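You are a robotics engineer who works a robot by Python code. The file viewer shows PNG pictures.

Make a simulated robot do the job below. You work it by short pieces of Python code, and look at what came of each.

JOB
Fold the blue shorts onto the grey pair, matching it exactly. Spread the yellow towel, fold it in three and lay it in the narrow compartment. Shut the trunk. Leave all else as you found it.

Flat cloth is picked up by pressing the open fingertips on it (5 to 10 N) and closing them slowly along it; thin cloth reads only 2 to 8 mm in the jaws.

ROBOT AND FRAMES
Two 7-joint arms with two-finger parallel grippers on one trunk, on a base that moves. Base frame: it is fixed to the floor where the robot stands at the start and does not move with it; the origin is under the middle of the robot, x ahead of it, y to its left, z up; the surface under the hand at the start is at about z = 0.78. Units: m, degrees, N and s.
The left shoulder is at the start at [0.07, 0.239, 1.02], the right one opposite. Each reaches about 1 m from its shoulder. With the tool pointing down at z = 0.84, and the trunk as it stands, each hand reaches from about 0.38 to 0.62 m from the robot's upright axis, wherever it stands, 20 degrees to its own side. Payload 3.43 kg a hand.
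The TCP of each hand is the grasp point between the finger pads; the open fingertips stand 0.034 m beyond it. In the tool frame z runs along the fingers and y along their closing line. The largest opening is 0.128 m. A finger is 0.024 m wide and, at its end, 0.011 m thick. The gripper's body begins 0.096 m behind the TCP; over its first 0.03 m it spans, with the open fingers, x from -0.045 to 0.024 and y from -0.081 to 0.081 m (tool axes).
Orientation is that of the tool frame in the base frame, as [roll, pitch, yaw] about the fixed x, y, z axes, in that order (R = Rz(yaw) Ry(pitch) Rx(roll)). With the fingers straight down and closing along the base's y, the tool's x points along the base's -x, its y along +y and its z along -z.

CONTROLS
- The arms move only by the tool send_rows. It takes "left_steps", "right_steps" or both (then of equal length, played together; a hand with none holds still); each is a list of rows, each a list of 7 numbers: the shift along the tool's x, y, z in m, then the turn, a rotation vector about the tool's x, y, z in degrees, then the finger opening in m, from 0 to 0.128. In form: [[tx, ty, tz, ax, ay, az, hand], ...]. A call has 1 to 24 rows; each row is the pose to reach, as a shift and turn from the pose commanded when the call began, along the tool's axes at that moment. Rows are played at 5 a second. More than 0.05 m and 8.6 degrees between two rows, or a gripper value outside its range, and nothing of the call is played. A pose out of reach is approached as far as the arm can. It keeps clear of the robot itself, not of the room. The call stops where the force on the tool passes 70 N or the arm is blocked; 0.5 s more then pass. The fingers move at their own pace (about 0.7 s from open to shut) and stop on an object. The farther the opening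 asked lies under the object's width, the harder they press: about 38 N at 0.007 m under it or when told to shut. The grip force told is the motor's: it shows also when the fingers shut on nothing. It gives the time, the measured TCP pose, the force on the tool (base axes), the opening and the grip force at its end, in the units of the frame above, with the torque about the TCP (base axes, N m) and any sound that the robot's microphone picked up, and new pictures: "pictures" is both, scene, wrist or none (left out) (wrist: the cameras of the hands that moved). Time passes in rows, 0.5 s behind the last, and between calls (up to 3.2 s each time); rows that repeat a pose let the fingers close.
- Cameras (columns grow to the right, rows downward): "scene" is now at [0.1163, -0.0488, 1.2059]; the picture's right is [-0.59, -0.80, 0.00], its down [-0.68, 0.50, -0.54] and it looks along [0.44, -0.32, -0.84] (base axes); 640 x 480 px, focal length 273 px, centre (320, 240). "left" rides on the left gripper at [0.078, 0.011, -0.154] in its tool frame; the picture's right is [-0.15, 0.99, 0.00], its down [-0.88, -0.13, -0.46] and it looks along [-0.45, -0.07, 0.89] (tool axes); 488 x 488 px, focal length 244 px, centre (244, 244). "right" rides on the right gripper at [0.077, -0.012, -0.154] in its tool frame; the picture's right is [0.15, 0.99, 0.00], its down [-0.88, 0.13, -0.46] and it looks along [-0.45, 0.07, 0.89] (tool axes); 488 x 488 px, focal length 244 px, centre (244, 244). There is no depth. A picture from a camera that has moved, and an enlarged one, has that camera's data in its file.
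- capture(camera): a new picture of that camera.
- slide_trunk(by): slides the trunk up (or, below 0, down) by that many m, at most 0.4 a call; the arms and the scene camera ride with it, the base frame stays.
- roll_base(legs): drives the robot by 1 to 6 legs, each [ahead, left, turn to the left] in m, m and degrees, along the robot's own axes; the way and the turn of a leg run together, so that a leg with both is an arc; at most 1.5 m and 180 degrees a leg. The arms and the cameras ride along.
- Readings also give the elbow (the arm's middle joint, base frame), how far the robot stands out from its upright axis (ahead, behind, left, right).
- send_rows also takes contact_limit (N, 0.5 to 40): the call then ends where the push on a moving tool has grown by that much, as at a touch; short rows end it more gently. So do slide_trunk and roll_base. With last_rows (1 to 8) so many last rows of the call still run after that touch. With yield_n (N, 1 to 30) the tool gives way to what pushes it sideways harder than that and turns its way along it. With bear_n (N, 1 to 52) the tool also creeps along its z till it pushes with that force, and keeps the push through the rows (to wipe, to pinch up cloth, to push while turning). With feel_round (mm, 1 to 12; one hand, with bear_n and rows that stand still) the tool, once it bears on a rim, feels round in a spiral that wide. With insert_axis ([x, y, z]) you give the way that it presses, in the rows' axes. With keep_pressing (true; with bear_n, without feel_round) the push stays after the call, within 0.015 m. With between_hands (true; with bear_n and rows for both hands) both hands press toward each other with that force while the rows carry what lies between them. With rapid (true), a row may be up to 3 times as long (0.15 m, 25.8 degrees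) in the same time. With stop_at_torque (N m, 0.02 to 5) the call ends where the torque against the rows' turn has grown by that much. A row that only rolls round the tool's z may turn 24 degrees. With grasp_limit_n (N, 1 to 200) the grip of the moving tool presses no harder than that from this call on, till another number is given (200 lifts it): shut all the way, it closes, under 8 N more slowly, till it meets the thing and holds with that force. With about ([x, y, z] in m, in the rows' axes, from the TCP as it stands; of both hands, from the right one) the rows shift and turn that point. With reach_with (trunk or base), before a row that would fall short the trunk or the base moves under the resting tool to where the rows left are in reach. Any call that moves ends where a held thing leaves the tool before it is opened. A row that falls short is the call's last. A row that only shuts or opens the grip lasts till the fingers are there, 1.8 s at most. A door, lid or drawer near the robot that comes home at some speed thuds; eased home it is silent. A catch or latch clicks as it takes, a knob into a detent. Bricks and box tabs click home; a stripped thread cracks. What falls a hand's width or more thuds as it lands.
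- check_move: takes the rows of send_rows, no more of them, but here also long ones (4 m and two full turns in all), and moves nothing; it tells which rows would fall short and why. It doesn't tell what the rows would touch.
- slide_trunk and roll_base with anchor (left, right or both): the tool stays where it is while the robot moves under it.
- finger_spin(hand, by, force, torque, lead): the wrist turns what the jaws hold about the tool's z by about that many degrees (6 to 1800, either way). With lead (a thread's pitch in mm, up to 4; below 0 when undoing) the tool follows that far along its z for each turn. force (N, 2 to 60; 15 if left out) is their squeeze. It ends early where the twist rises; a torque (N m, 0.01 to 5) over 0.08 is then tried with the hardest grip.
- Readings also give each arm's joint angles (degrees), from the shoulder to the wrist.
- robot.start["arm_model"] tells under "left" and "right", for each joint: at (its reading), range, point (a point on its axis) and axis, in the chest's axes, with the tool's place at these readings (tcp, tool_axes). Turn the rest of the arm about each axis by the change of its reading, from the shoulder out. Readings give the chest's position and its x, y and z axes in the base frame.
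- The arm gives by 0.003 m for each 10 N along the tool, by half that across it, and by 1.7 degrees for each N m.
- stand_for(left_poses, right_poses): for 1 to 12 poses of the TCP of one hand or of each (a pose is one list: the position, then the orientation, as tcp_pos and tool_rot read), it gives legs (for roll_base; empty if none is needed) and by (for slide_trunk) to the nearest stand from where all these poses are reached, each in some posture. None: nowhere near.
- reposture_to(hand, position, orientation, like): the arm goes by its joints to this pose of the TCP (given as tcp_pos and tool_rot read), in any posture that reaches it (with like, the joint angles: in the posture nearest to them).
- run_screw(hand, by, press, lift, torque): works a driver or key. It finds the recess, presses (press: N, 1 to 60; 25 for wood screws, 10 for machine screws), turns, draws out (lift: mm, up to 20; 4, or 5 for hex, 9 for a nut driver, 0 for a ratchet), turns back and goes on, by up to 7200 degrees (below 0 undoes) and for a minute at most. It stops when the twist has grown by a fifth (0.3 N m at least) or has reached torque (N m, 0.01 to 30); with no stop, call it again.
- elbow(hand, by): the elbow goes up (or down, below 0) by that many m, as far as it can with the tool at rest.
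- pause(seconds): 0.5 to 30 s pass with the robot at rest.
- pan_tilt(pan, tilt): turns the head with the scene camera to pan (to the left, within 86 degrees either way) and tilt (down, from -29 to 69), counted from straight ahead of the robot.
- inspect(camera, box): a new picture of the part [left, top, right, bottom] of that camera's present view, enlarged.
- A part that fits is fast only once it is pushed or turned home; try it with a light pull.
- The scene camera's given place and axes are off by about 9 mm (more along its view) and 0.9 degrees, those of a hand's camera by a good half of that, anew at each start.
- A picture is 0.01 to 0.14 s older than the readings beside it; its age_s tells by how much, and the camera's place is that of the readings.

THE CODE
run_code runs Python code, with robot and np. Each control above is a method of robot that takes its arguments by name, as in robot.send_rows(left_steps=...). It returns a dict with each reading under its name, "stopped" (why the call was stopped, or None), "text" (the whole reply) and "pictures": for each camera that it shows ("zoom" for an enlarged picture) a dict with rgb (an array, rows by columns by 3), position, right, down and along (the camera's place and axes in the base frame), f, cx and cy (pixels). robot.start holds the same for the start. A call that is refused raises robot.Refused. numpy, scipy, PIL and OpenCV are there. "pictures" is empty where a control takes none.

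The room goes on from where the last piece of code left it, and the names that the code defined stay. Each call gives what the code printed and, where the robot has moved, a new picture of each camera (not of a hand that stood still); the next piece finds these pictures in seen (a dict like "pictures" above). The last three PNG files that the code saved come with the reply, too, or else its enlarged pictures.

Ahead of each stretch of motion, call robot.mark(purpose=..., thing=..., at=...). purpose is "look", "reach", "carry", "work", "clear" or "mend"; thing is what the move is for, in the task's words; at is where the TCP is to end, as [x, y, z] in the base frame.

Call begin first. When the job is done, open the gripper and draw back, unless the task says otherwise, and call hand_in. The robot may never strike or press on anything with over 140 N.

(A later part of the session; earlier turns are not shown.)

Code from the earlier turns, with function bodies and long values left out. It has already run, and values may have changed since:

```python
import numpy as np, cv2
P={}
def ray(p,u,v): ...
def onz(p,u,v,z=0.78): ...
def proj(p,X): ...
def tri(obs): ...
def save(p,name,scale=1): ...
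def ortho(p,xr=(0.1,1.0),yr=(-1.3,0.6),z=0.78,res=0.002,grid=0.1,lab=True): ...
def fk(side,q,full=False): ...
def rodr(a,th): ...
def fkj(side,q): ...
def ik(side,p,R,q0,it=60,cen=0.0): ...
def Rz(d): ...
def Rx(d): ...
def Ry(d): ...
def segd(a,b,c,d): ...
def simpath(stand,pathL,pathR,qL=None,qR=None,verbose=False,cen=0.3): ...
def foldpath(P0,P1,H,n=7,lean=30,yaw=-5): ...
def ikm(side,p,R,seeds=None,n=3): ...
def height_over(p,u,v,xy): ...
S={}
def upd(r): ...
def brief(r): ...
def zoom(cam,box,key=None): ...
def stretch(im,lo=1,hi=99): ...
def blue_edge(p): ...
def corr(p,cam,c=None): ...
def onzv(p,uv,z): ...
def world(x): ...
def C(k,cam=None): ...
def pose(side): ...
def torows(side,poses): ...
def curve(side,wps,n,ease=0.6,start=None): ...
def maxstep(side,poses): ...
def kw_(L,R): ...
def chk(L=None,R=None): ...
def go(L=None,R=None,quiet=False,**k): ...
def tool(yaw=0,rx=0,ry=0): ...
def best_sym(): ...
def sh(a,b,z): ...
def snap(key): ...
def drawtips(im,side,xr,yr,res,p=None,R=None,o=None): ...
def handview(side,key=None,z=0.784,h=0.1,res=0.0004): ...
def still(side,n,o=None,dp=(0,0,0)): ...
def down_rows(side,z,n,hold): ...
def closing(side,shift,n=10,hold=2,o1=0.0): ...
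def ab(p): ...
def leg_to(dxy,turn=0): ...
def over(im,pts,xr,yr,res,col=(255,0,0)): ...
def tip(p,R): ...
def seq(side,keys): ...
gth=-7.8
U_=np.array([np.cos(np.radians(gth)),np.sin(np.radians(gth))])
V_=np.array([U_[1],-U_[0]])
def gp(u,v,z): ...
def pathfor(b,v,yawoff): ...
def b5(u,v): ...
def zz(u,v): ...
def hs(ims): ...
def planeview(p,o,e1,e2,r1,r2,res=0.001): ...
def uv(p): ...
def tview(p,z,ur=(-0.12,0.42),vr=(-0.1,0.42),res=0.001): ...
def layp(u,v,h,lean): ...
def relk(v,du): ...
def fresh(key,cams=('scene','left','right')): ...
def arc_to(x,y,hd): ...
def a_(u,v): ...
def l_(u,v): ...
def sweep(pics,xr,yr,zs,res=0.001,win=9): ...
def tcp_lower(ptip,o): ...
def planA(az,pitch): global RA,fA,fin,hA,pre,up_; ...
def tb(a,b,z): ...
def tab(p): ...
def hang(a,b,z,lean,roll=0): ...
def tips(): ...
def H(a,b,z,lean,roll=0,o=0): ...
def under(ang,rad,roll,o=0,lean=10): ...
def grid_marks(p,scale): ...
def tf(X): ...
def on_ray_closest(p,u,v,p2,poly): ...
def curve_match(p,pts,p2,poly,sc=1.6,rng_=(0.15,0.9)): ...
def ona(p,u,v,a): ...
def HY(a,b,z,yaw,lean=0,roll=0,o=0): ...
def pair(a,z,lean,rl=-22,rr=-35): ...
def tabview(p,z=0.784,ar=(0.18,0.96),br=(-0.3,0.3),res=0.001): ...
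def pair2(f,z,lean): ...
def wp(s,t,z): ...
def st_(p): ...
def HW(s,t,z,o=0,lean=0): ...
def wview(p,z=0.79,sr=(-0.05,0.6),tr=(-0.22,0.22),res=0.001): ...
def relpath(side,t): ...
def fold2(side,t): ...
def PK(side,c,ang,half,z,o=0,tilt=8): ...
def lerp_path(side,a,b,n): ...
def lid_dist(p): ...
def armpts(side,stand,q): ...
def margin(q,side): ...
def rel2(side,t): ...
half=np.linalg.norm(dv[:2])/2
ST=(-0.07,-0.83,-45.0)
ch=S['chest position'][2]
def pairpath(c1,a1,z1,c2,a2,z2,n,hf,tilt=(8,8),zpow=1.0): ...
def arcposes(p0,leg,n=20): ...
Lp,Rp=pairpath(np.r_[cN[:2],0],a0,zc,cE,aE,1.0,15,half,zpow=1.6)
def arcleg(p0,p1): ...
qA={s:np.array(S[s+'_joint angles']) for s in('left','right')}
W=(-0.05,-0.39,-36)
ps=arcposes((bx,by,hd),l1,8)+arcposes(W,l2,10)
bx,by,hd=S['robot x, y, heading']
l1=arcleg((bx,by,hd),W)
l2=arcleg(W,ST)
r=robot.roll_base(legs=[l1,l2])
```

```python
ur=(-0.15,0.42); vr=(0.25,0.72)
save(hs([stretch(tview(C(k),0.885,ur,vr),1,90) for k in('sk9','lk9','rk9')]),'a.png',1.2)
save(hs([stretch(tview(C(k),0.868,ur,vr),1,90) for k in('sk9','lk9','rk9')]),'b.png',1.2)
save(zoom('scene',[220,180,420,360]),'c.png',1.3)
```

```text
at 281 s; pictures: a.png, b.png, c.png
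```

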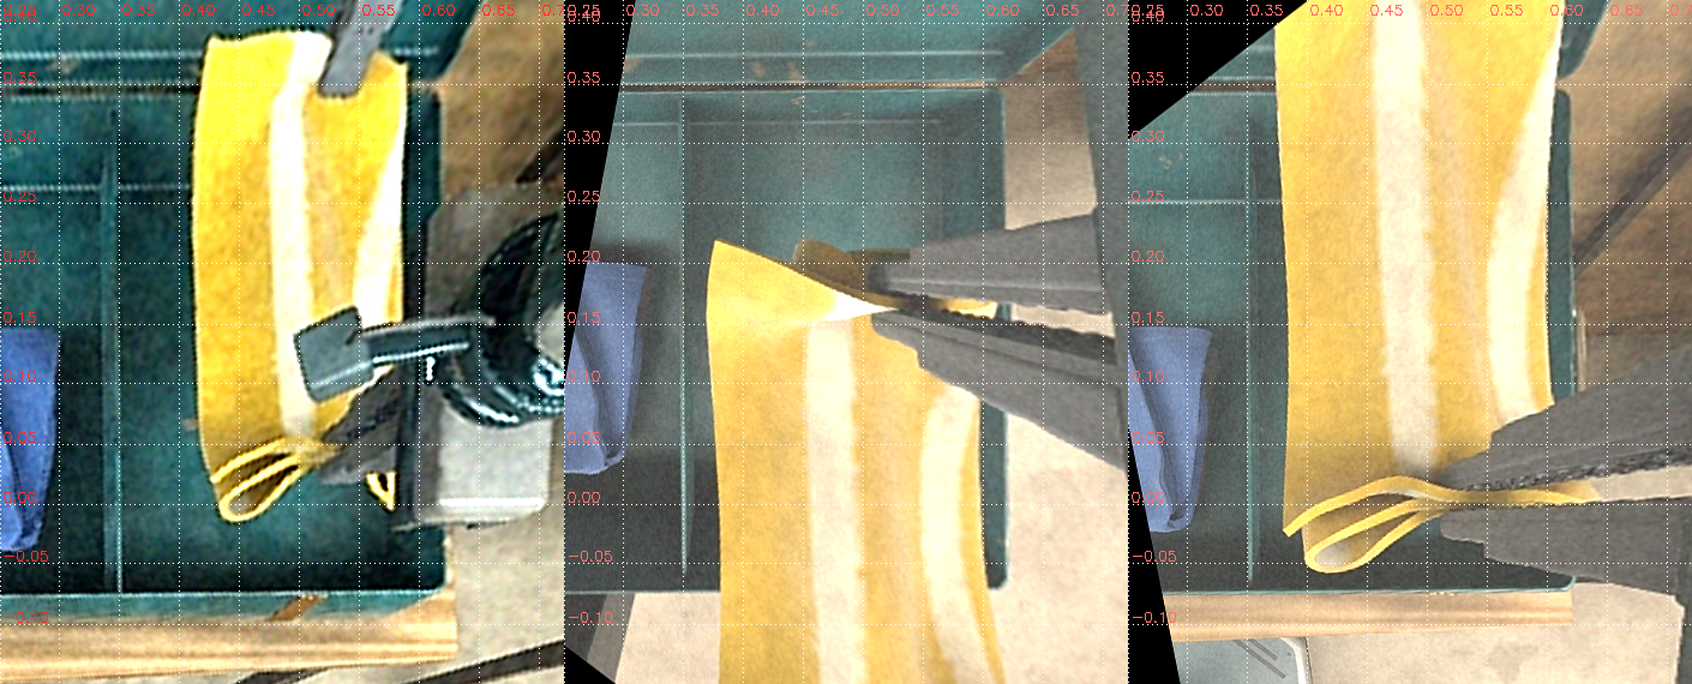

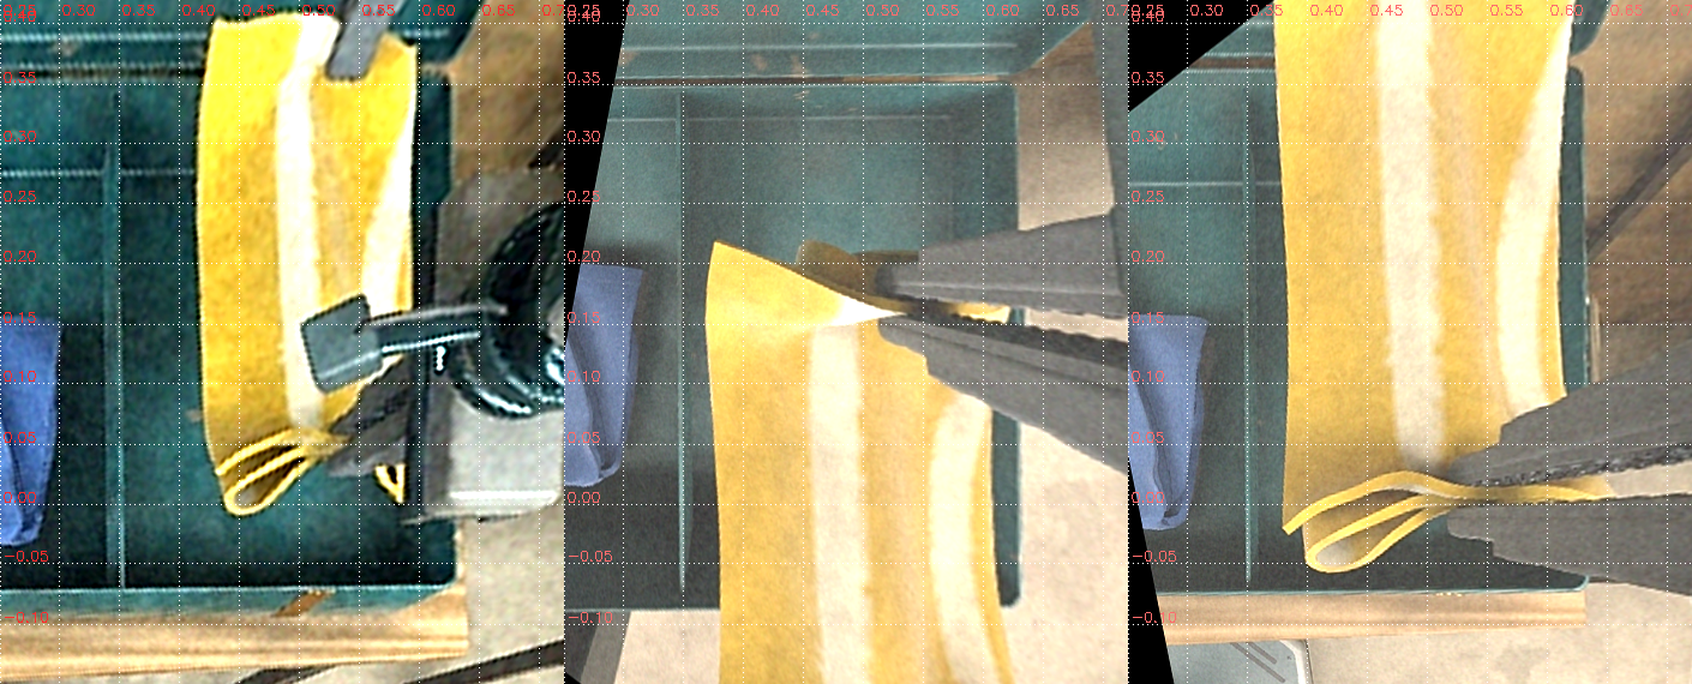

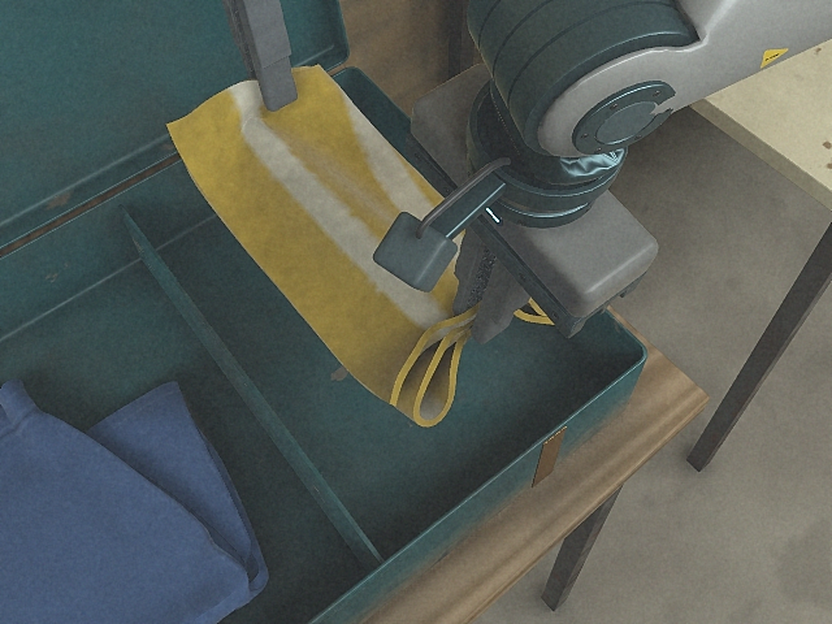

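```python
def PT(side,uc,v,z,tilt,hf=None,o=0): return PK(side,gp(uc,v,0),gth,half if hf is None else hf,z,o,tilt)
wl=[(0.13,0.478,0.99,3),(0.153,0.483,0.92,0),(0.15,0.483,0.875,0),(0.137,0.483,0.832,0),(0.122,0.483,0.799,0)]
Lp=curve('left',[PT('left',u,v,z,ti) for u,v,z,ti in wl],24,ease=0.7)
Rp=curve('right',[PT('right',u,v,z,8) for u,v,z,ti in wl],24,ease=0.7)
# keep the two hands in step: derive the right from the left's fingertip path
Rp=[]
for p,R,o in Lp:
    t_=p+0.034*R[:,2]; u,v=uv(t_); Rp.append(PT('right',u-half,v,t_[2],8))
print(maxstep('left',Lp),maxstep('right',Rp))
txt=robot.check_move(**kw_(Lp,Rp))['text']; print(txt)
st=tuple(S['robot x, y, heading'])+(S['chest position'][2],)
q={s:np.array(S[s+'_joint angles']) for s in('left','right')}
for i in range(0,24,3):
    w,d,q=simpath(st,[Lp[i][:2]],[Rp[i][:2]],q['left'],q['right'])
    p,R,o=Lp[i]; body=[p-0.096*R[:,2]+sg*0.081*R[:,1] for sg in(1,-1)]
    print(i,round(w,4),round(d,3),round(min(lid_dist(x) for x in armpts('left',st,q['left'])),3),round(min(lid_dist(b) for b in body),3))
```

```text
(np.float64(0.016611897535444866), np.float64(0.8887801194630662)) (np.float64(0.016761495384969995), np.float64(0.4581049666043477))
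every row is in reach
0 0.0001 0.273 0.181 0.1
3 0.0001 0.27 0.167 0.086
6 0.0 0.265 0.148 0.067
9 0.0 0.26 0.126 0.045
12 0.0 0.255 0.108 0.028
15 0.0 0.255 0.102 0.022
18 0.0001 0.255 0.106 0.026
21 0.0001 0.255 0.112 0.031
at 281 s; pictures: scene
```

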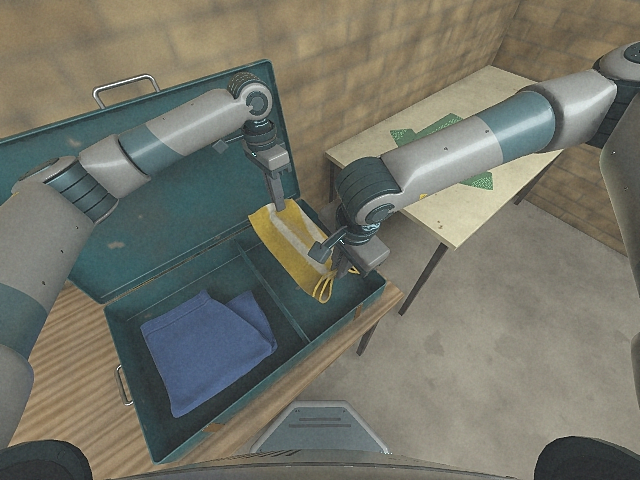

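```python
go(Lp,Rp)
print([np.round(np.r_[uv(x),x[2]],3) for x in tips()])
fresh('k10')
save(zoom('scene',[220,200,400,360]),'c.png',1.3)
```

```text
t 286.1 stopped: None
left p [ 0.4765 -1.2271  0.8347] rot [-179.8, 0.0, 82.1] F [0.1, -0.5, 3.8] open 0.0063 grip 18.4 q [57.2, 15.8, -79.6, 63.6, 61.2, -76.8, -4.8]
right p [ 0.238  -1.194   0.8337] rot [171.7, 0.0, 82.3] F [3.1, 2.2, 0.8] open 0.0074 grip 18.0 q [70.4, 19.8, -118.7, 105.1, -128.8, 59.4, -25.5]
base [-0.0671, -0.8293, -44.7] chest [-0.0648, -0.8326, 1.3885]
  > left joints allow a turn about the tool's z of: [170.0, -220.0]
  > right joints allow a turn about the tool's z of: [250.0, -170.0]
[array([0.24 , 0.483, 0.801]), array([0.004, 0.483, 0.8  ])]
at 286 s; pictures: scene, right, left, c.png
```

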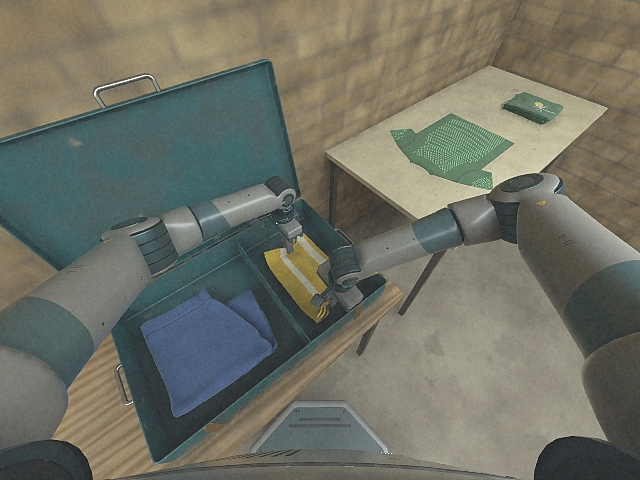

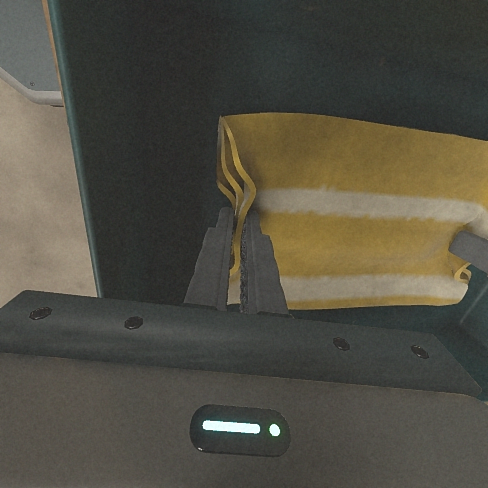

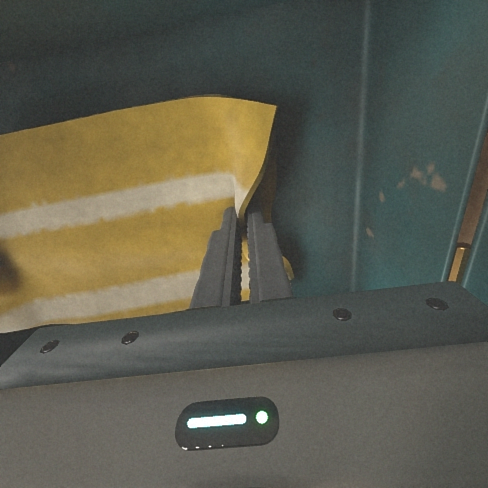

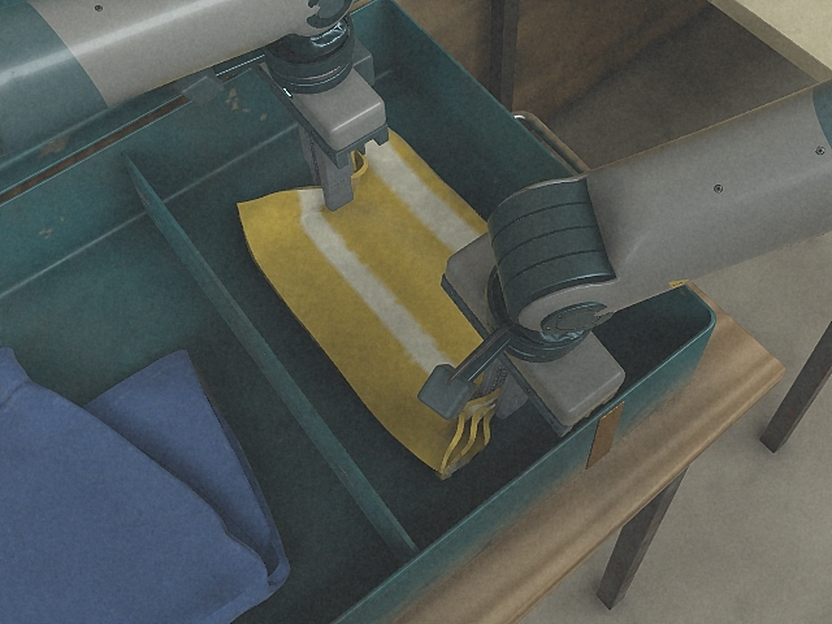

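```python
ur=(-0.1,0.36); vr=(0.33,0.65)
save(hs([stretch(tview(C(k),0.795,ur,vr),1,97) for k in('sk10','lk10','rk10')]),'a.png',1.6)
save(hs([stretch(zoom('left',[170,80,330,300])['rgb']),stretch(zoom('right',[410,190,488,320])['rgb'])]),'b.png',1.5)
save(stretch(zoom('scene',[260,220,330,275])['rgb']),'c.png',1.2)
```

```text
at 286 s; pictures: a.png, b.png, c.png
```

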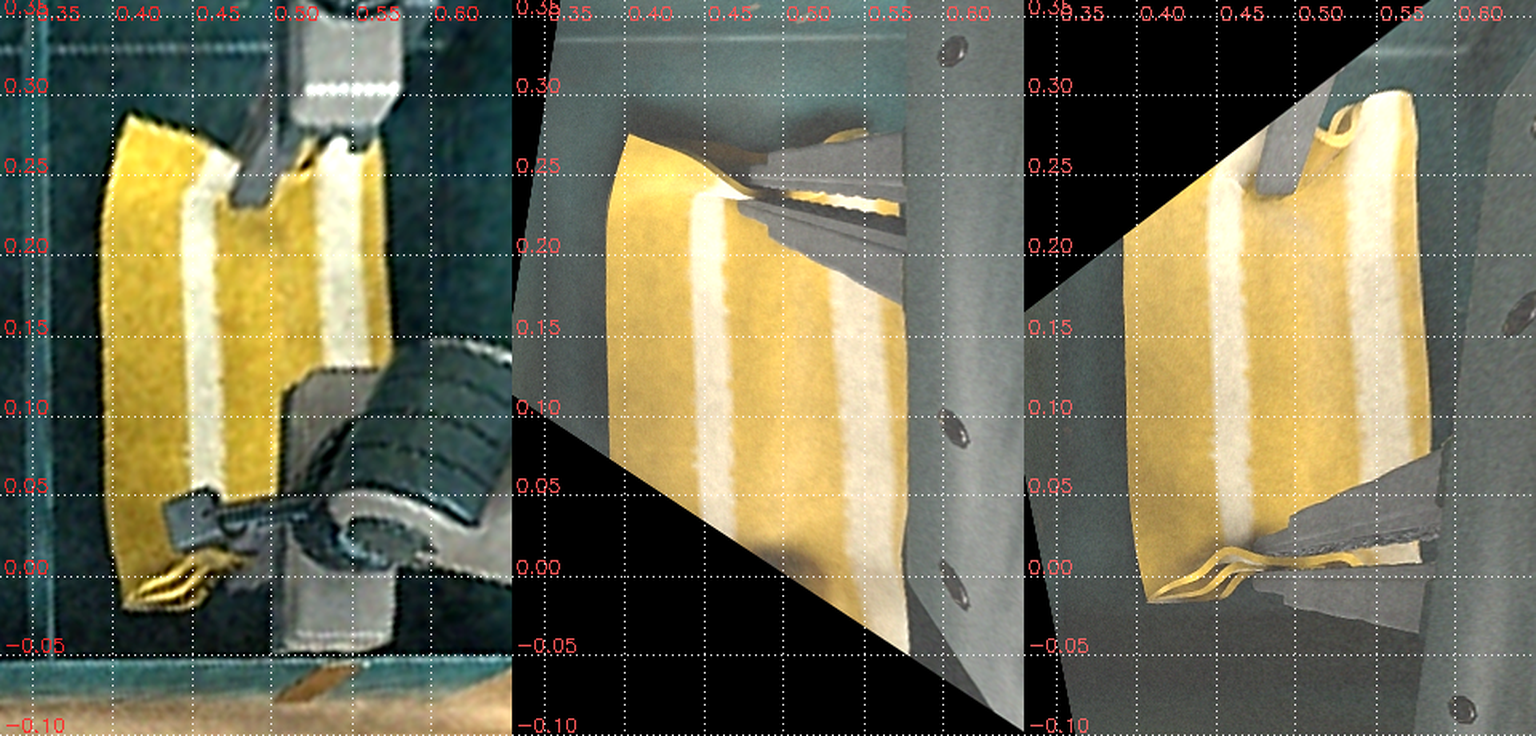

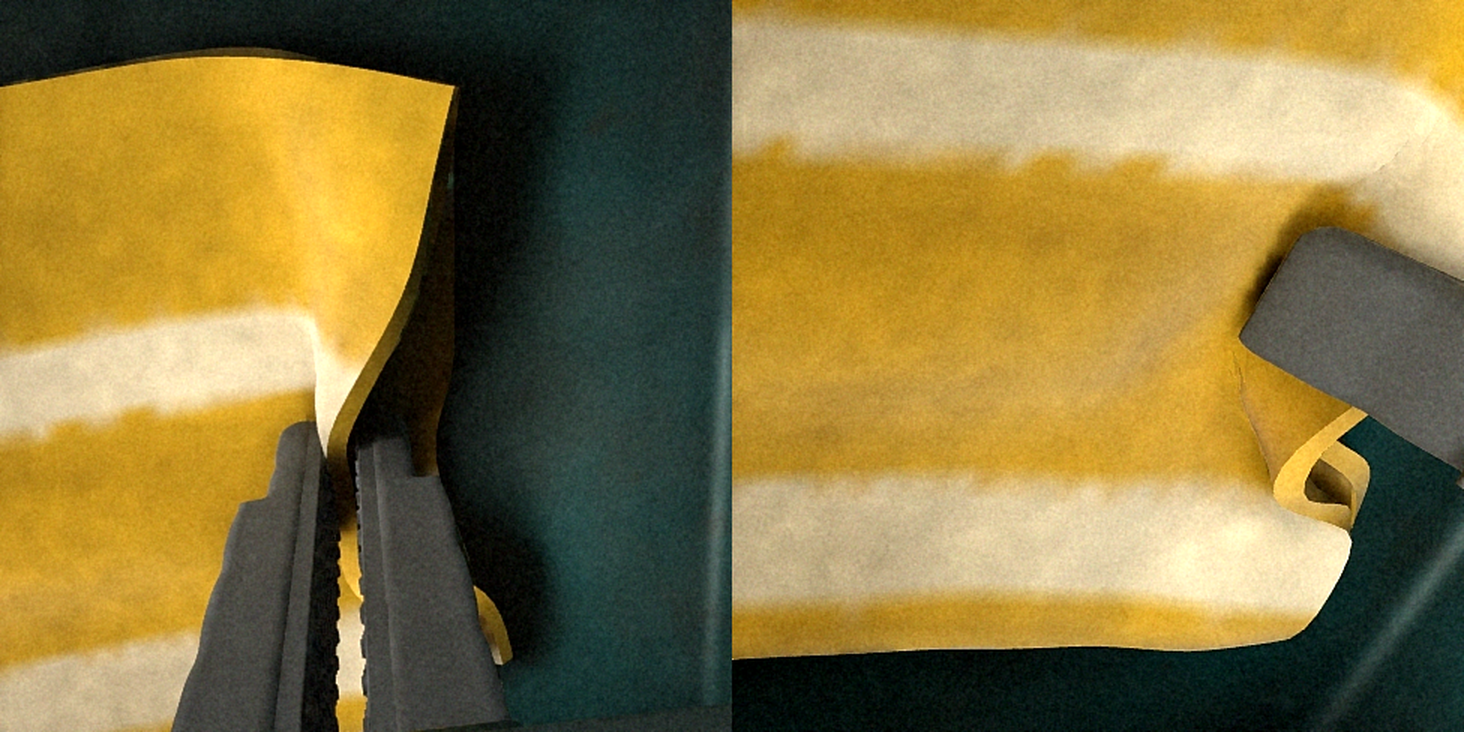

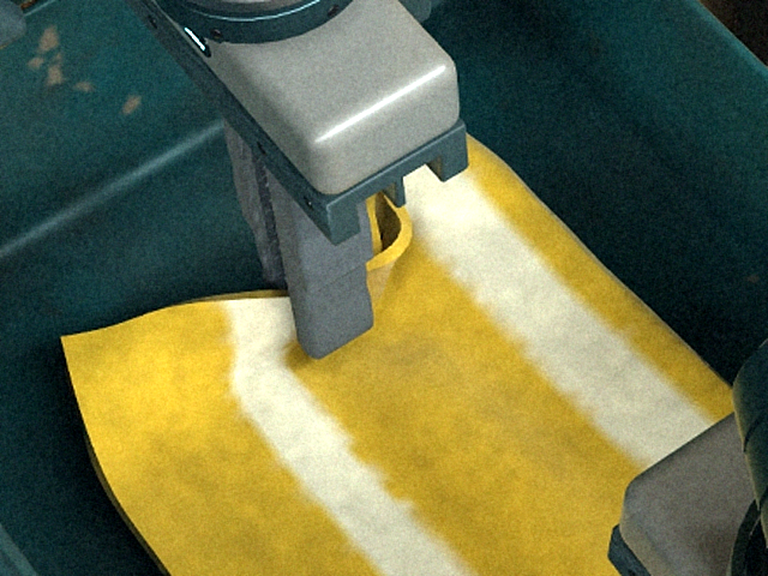

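```python
def PU(side,u,v,z,o,tilt):
    sg=1 if side=='left' else -1
    R=Rz(gth-90)@Rx(-sg*tilt)@tool(0); return (tip(gp(u,v,z),R),R,o)
Lp=seq('left',[(4,)+PU('left',0.252,0.483,0.8025,0.03,0),(3,)+PU('left',0.270,0.483,0.806,0.03,0),(2,)+PU('left',0.272,0.483,0.83,0.03,0)])
Rp=seq('right',[(4,)+PU('right',-0.006,0.483,0.801,0.027,0),(3,)+PU('right',-0.020,0.483,0.805,0.027,-2),(2,)+PU('right',-0.021,0.483,0.83,0.027,-2)])
Lp+=curve('left',[PU('left',0.262,0.483,0.88,0.03,0),PU('left',0.24,0.478,0.93,0.03,0)],5,start=Lp[-1],ease=0.4)
Rp+=curve('right',[PU('right',-0.02,0.483,0.88,0.03,0),PU('right',-0.02,0.49,0.93,0.03,0)],5,start=Rp[-1],ease=0.4)
txt=robot.check_move(**kw_(Lp,Rp))['text']; print(txt)
if 'every row' in txt:
    robot.mark(purpose='clear',thing='yellow towel',at=[float(x) for x in Lp[-1][0]])
    go(Lp,Rp)
    fresh('k11')
    save(hs([stretch(tview(C(k),0.798,ur,vr),1,97) for k in('sk11','lk11','rk11')]),'a.png',1.6)
    save(zoom('scene',[220,200,400,360]),'c.png',1.3)
```

```text
every row is in reach
t 290.3 stopped: None
left p [ 0.4772 -1.2208  0.9627] rot [180.0, 0.2, 82.2] F [0.0, -0.5, -0.5] open 0.0303 grip 0.0 q [64.8, 21.7, -76.8, 80.0, 66.2, -88.7, 2.7]
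right p [ 0.2181 -1.1972  0.9635] rot [-179.7, 0.0, 82.3] F [2.2, 2.9, -0.1] open 0.0307 grip 0.0 q [84.4, 21.5, -115.1, 115.9, -107.5, 68.5, -28.2]
base [-0.0671, -0.8293, -44.7] chest [-0.0641, -0.8329, 1.3885]
  > left joints allow a turn about the tool's z of: [180.0, -200.0]
  > right joints allow a turn about the tool's z of: [220.0, -150.0]
at 290 s; pictures: scene, right, left, a.png, c.png
```

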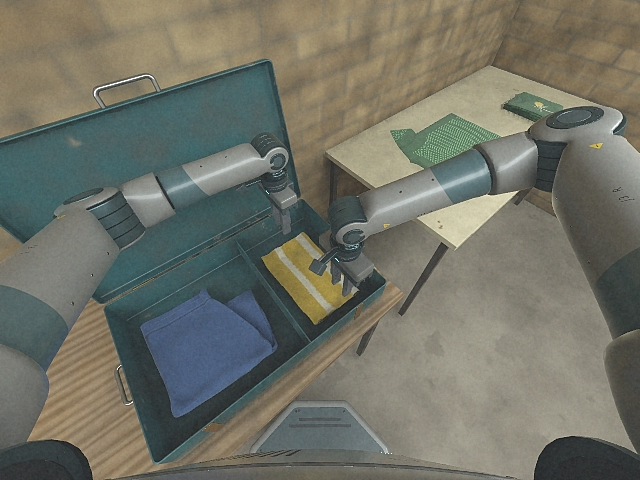

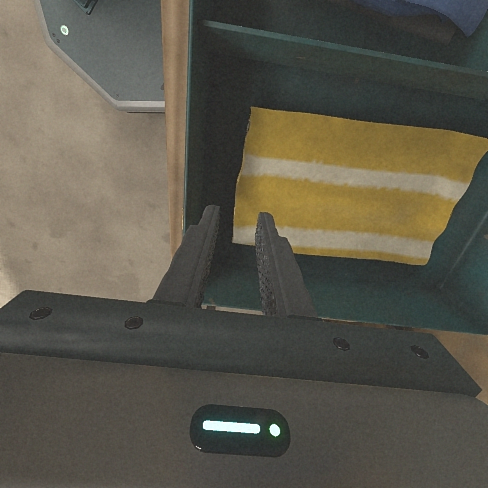

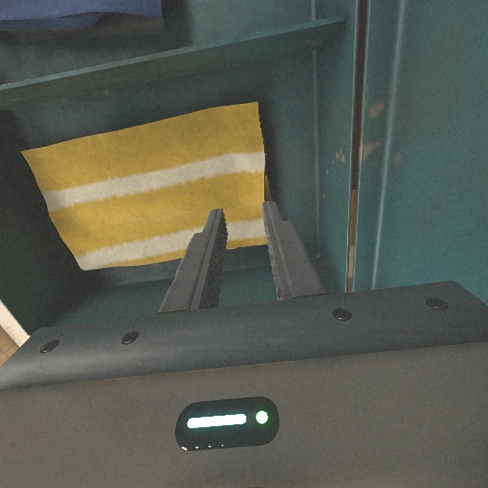

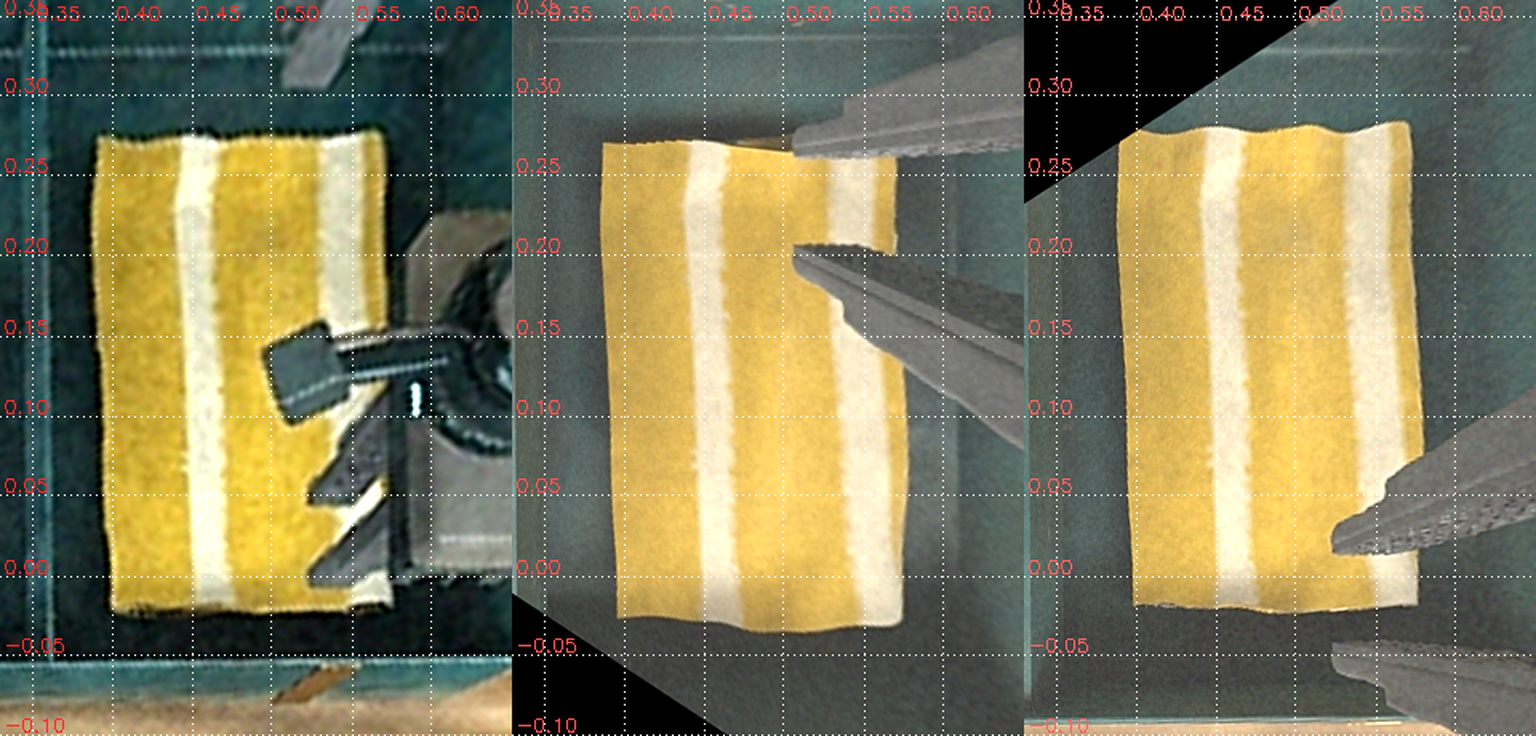

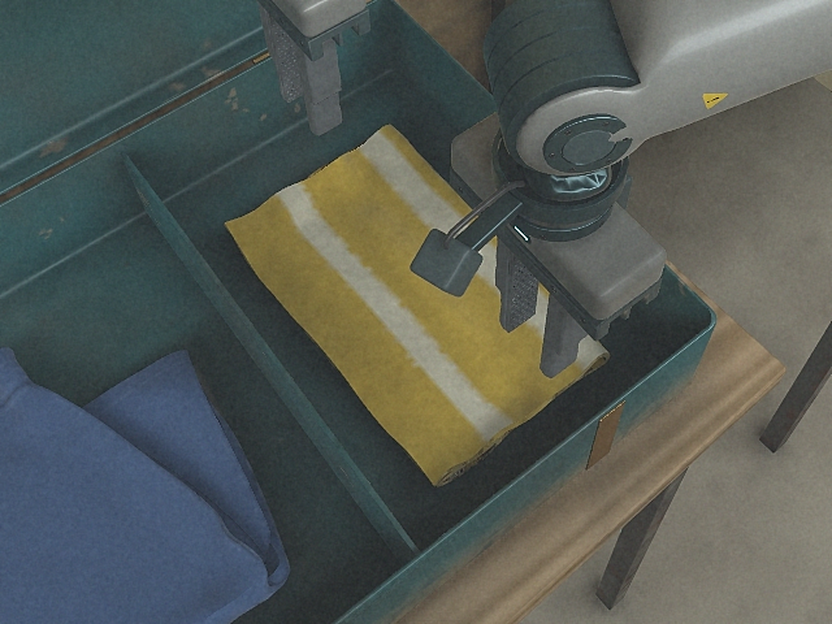

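```python
save(hs([stretch(zoom('scene',[300,285,365,335])['rgb']),stretch(zoom('left',[230,90,330,260])['rgb']),stretch(zoom('right',[190,95,290,255])['rgb'])]),'a.png')
save(stretch(zoom('scene',[125,275,295,425])['rgb']),'b.png',1.4)
save(zoom('scene',[80,60,176,124],'szh'),'c.png',1.4)
```

```text
at 290 s; pictures: a.png, b.png, c.png
```

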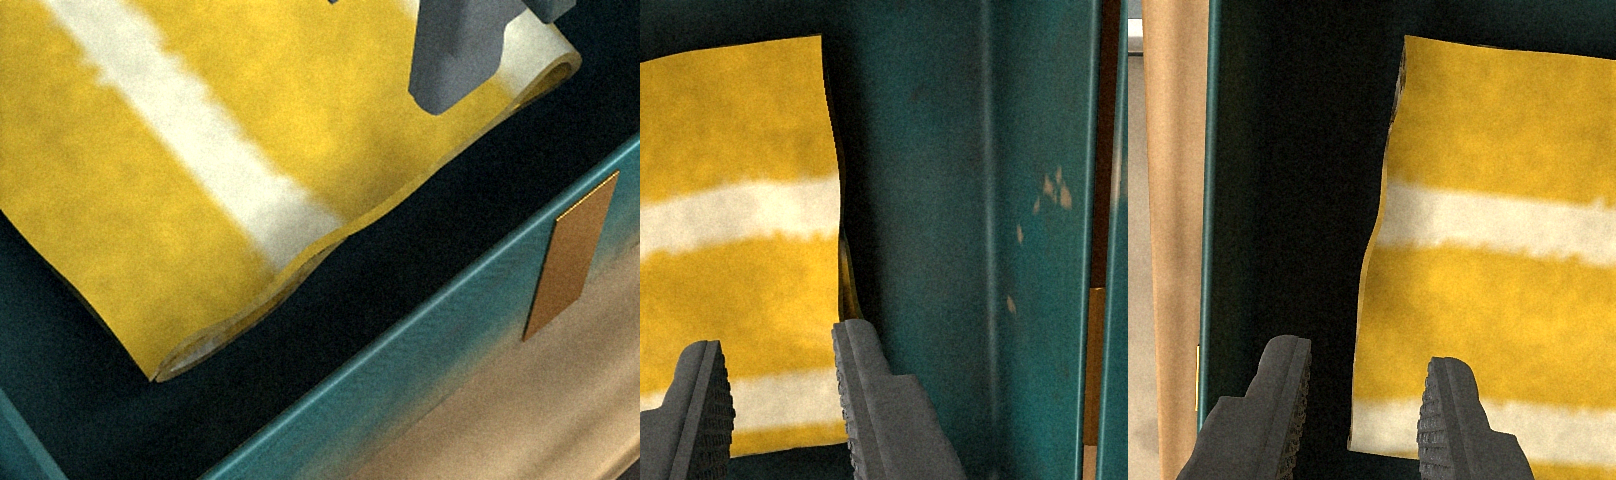

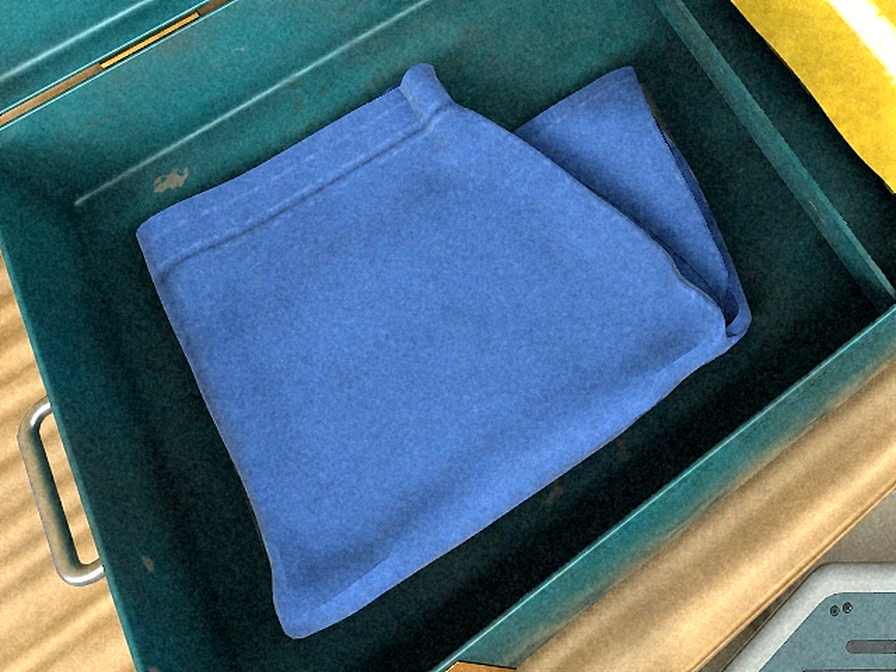

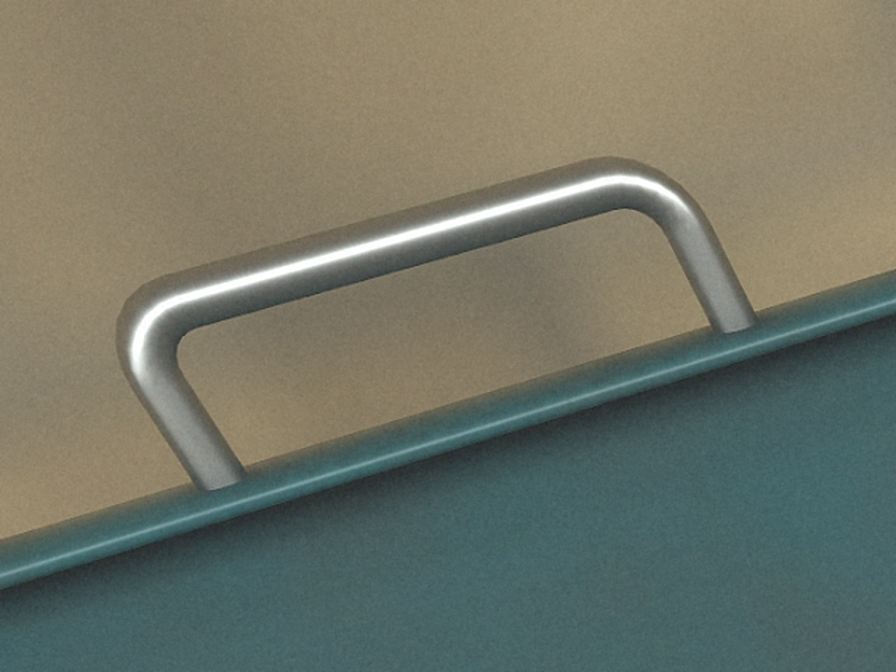

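```python
H0=gp(0.44,0.29,1.33)
cands=[]
for k,p in P.items():
    try:
        if not isinstance(p,dict) or 'rgb' not in p: continue
        d=H0-np.array(p['position']); 
        if d@np.array(p['along'])<0.1: continue
        u,v=proj(p,H0); h,w=p['rgb'].shape[:2]
        if 10<u<w-10 and 10<v<h-10: cands.append(k); print(k,np.round(p['position'],2),round(p['f']),round(u),round(v))
    except Exception as e: print(k,e)
```

```text
s1 [ 0.1  -0.09  1.24] 273 298 13
s3 [ 0.09 -0.09  1.24] 273 271 13
gz1 [ 0.09 -0.09  1.24] 468 218 22
l25 [0.51 0.18 1.46] 244 350 431
l29 [0.51 0.18 1.48] 244 348 430
l33 [0.68 0.41 1.21] 244 315 419
l36 [0.48 0.18 1.5 ] 244 365 446
r36 [ 0.44 -0.01  1.47] 244 290 399
l37 [0.48 0.22 1.49] 244 343 384
r37 [ 0.45 -0.    1.43] 244 291 335
l38 [0.55 0.22 1.24] 244 358 457
r38 [ 0.52 -0.01  1.18] 244 284 405
sk9 [ 0.03 -0.93  1.58] 273 129 78
sk10 [ 0.03 -0.93  1.58] 273 129 78
sk11 [ 0.03 -0.93  1.58] 273 129 78
szh [ 0.03 -0.93  1.58] 1821 327 147
at 290 s; pictures: none, as the robot has not moved
```

```python
def crop(k,c,r=40,sc=6):
    im=P[k]['rgb']; u,v=int(c[0]),int(c[1]); x0,y0=max(0,u-r),max(0,v-r)
    a=np.zeros((2*r,2*r,3),np.uint8); b=im[y0:y0+2*r,x0:x0+2*r]; a[:b.shape[0],:b.shape[1]]=b
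    print(k,'origin',x0,y0,'scale',sc)
    return cv2.resize(a,None,fx=sc,fy=sc,interpolation=cv2.INTER_CUBIC)
save(hs([crop('s1',(298,13)),crop('s3',(271,13)),crop('gz1',(218,22))]),'a.png')
save(hs([crop('r37',(291,335)),crop('l37',(343,384)),crop('r38',(284,405))]),'b.png')
# hand cameras as they stand now
for k in('lk11','rk11'): print(k,proj(C(k),H0),(H0-C(k)['position'])@np.array(C(k)['along']))
```

```text
s1 origin 258 0 scale 6
s3 origin 231 0 scale 6
gz1 origin 178 0 scale 6
r37 origin 251 295 scale 6
l37 origin 303 344 scale 6
r38 origin 244 365 scale 6
lk11 [ 81.0741 266.9466] -0.25099424675462767
rk11 [-304.3742  186.4401] -0.2114974839255097
at 290 s; pictures: a.png, b.png
```

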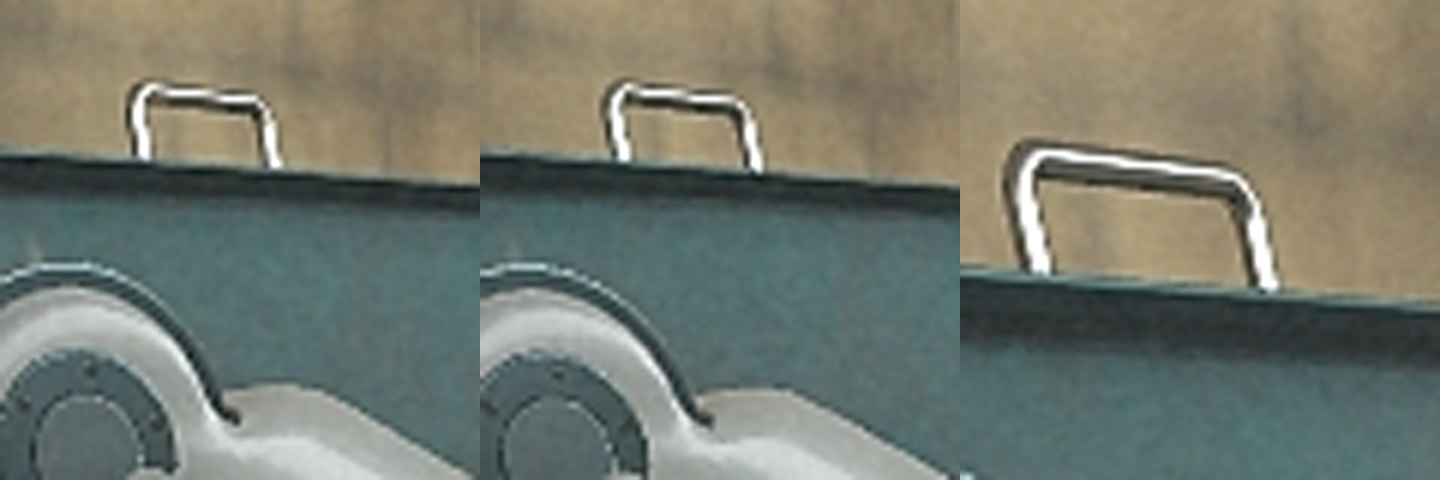

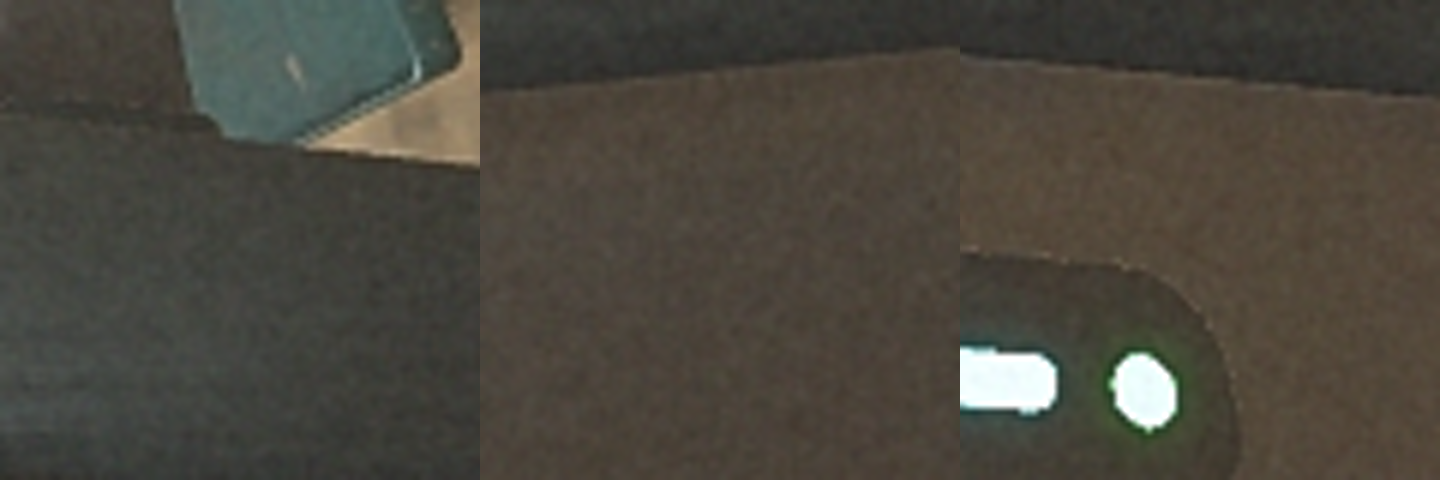

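```python
A,e1=tri([(C('gz1','scene'),187.3,25.8),(C('szh'),85,225)]); B,e2=tri([(C('gz1','scene'),225.7,31.2),(C('szh'),471.4,122.1)])
print(np.r_[uv(A),A[2]],e1); print(np.r_[uv(B),B[2]],e2); print(np.linalg.norm(A-B))
# hinge: draw candidate axes
def drawline(im,pic,p,q,col):
    a,b=proj(pic,p),proj(pic,q); cv2.line(im,tuple(np.round(a*16).astype(int)),tuple(np.round(b*16).astype(int)),col,1,cv2.LINE_AA,4)
zl=zoom('left',[300,130,420,290],'lzh'); zs=zoom('scene',[170,205,290,275],'szg'); zr=zoom('right',[440,60,488,200],'rzh')
ims=[]
for k in('lzh','szg'):
    im=stretch(P[k]['rgb']).copy(); drawline(im,C(k),gp(0.347,0.2,0.885),gp(0.347,0.62,0.885),(255,0,0)); ims.append(im); print(im.shape)
save(ims[0],'a.png',1.5); save(ims[1],'b.png',1.5)
```

```text
[0.4535 0.2335 1.3267] [array([-0.2, -0.4]), array([2.8, 2.6])]
[0.4553 0.343  1.3252] [array([-0.2, -0.3]), array([2.1, 2.3])]
0.10950964865579976
(488, 488, 3)
(480, 640, 3)
at 290 s; pictures: a.png, b.png
```

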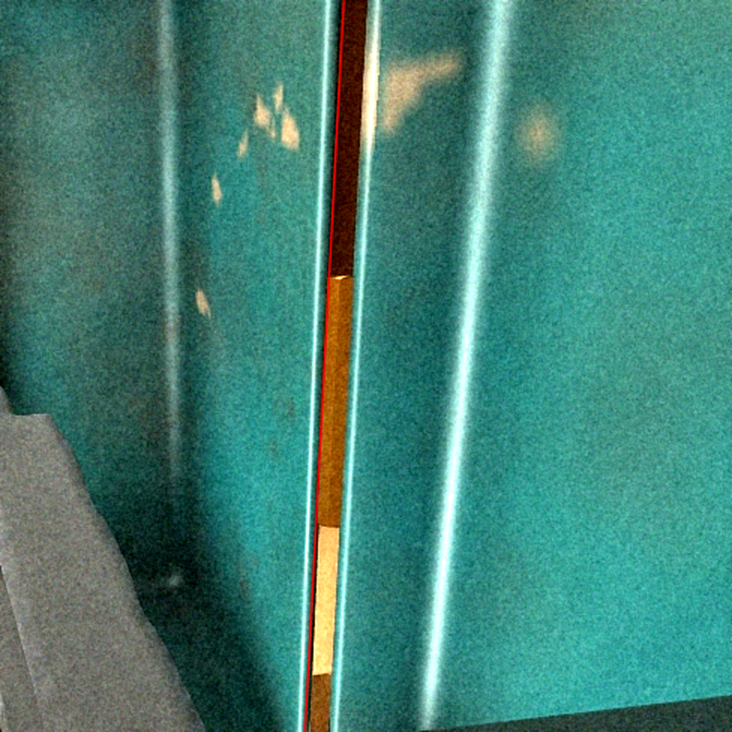

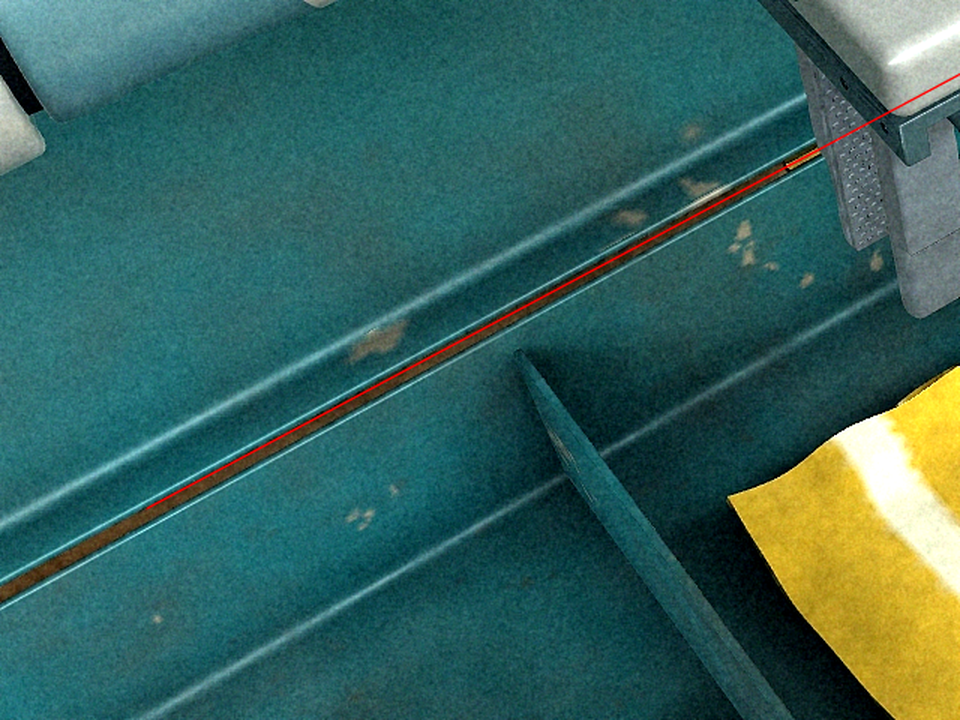

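```python
HG=np.array([0.351,0.883]); BAR=np.array([0.4544,1.326]); vb=0.288
RAD=np.linalg.norm(BAR-HG); TH0=np.degrees(np.arctan2(*(BAR-HG)[::-1])); TH1=178.7; print(RAD,TH0)
U3=np.r_[U_,0]; V3=np.r_[V_,0]; Z3=np.array([0,0,1.])
def LP(th,d,phi=0,cam=1,dep=0.016,o=0,rad=None,back=0):
    """bar at lid angle th; tool z at elevation d in the u-z plane, tilted by phi toward +v; cam=1: camera on the left"""
    r=RAD if rad is None else rad
    b=gp(HG[0]+r*np.cos(np.radians(th)),vb,HG[1]+r*np.sin(np.radians(th)))
    z0=np.cos(np.radians(d))*U3+np.sin(np.radians(d))*Z3
    z=np.cos(np.radians(phi))*z0+np.sin(np.radians(phi))*V3
    x=-V3*np.cos(np.radians(phi))+z0*np.sin(np.radians(phi)); x=x*cam
    R=np.c_[x,np.cross(z,x),z]
    return (b-(0.034-dep+back)*z,R,o)
def armlocal(side,q):
    pp,RR,pts,J=fkj(side,q); K=[pts[3],pts[5],pp-0.1*RR[:,2],pp]
    return np.array([K[i]+(K[i+1]-K[i])*f for i in range(3) for f in np.linspace(0,1,5)])
def trylid(side,st,d0,d1,phi,cam=1,q0=None,n=8):
    q={side:np.array(S[side+'_joint angles']) if q0 is None else q0}; mm=99; ww=0; near=9; qs=[]
    for f in np.linspace(0,1,n):
        p,R,o=LP(TH0+(TH1-TH0)*f,d0+(d1-d0)*f,phi,cam)
        Rb=Rz(st[2]); qq,e,pts=ik(side,Rb.T@(p-[st[0],st[1],st[3]]),Rb.T@R,q[side],cen=0.3); q[side]=qq; qs.append(qq)
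        ww=max(ww,e); mm=min(mm,margin(qq,side))
        if ww>0.003: return None
        al_=armlocal(side,qq); near=min(near,np.min(np.hypot(al_[:,0],al_[:,1])))
    return round(mm),round(near,2),qs
bx,by,hd=S['robot x, y, heading']
for side in('left','right'):
  for h in(1.39,1.30,1.45):
    for phi in((0,20,35) if side=='left' else (0,-20,20)):
      for d0,d1 in((-30,-70),(-45,-60),(-45,-80),(-60,-45),(-60,-60),(-60,-80),(-75,-45),(-75,-70)):
        r_=trylid(side,(bx,by,hd,h),d0,d1,phi)
        if r_: print(side,h,phi,d0,d1,r_[:2])
```

```text
0.4549071993275112 76.86188916804916
right 1.39 -20 -45 -80 (2, np.float64(0.28))
right 1.45 -20 -45 -80 (5, np.float64(0.28))
at 290 s; pictures: none, as the robot has not moved
```

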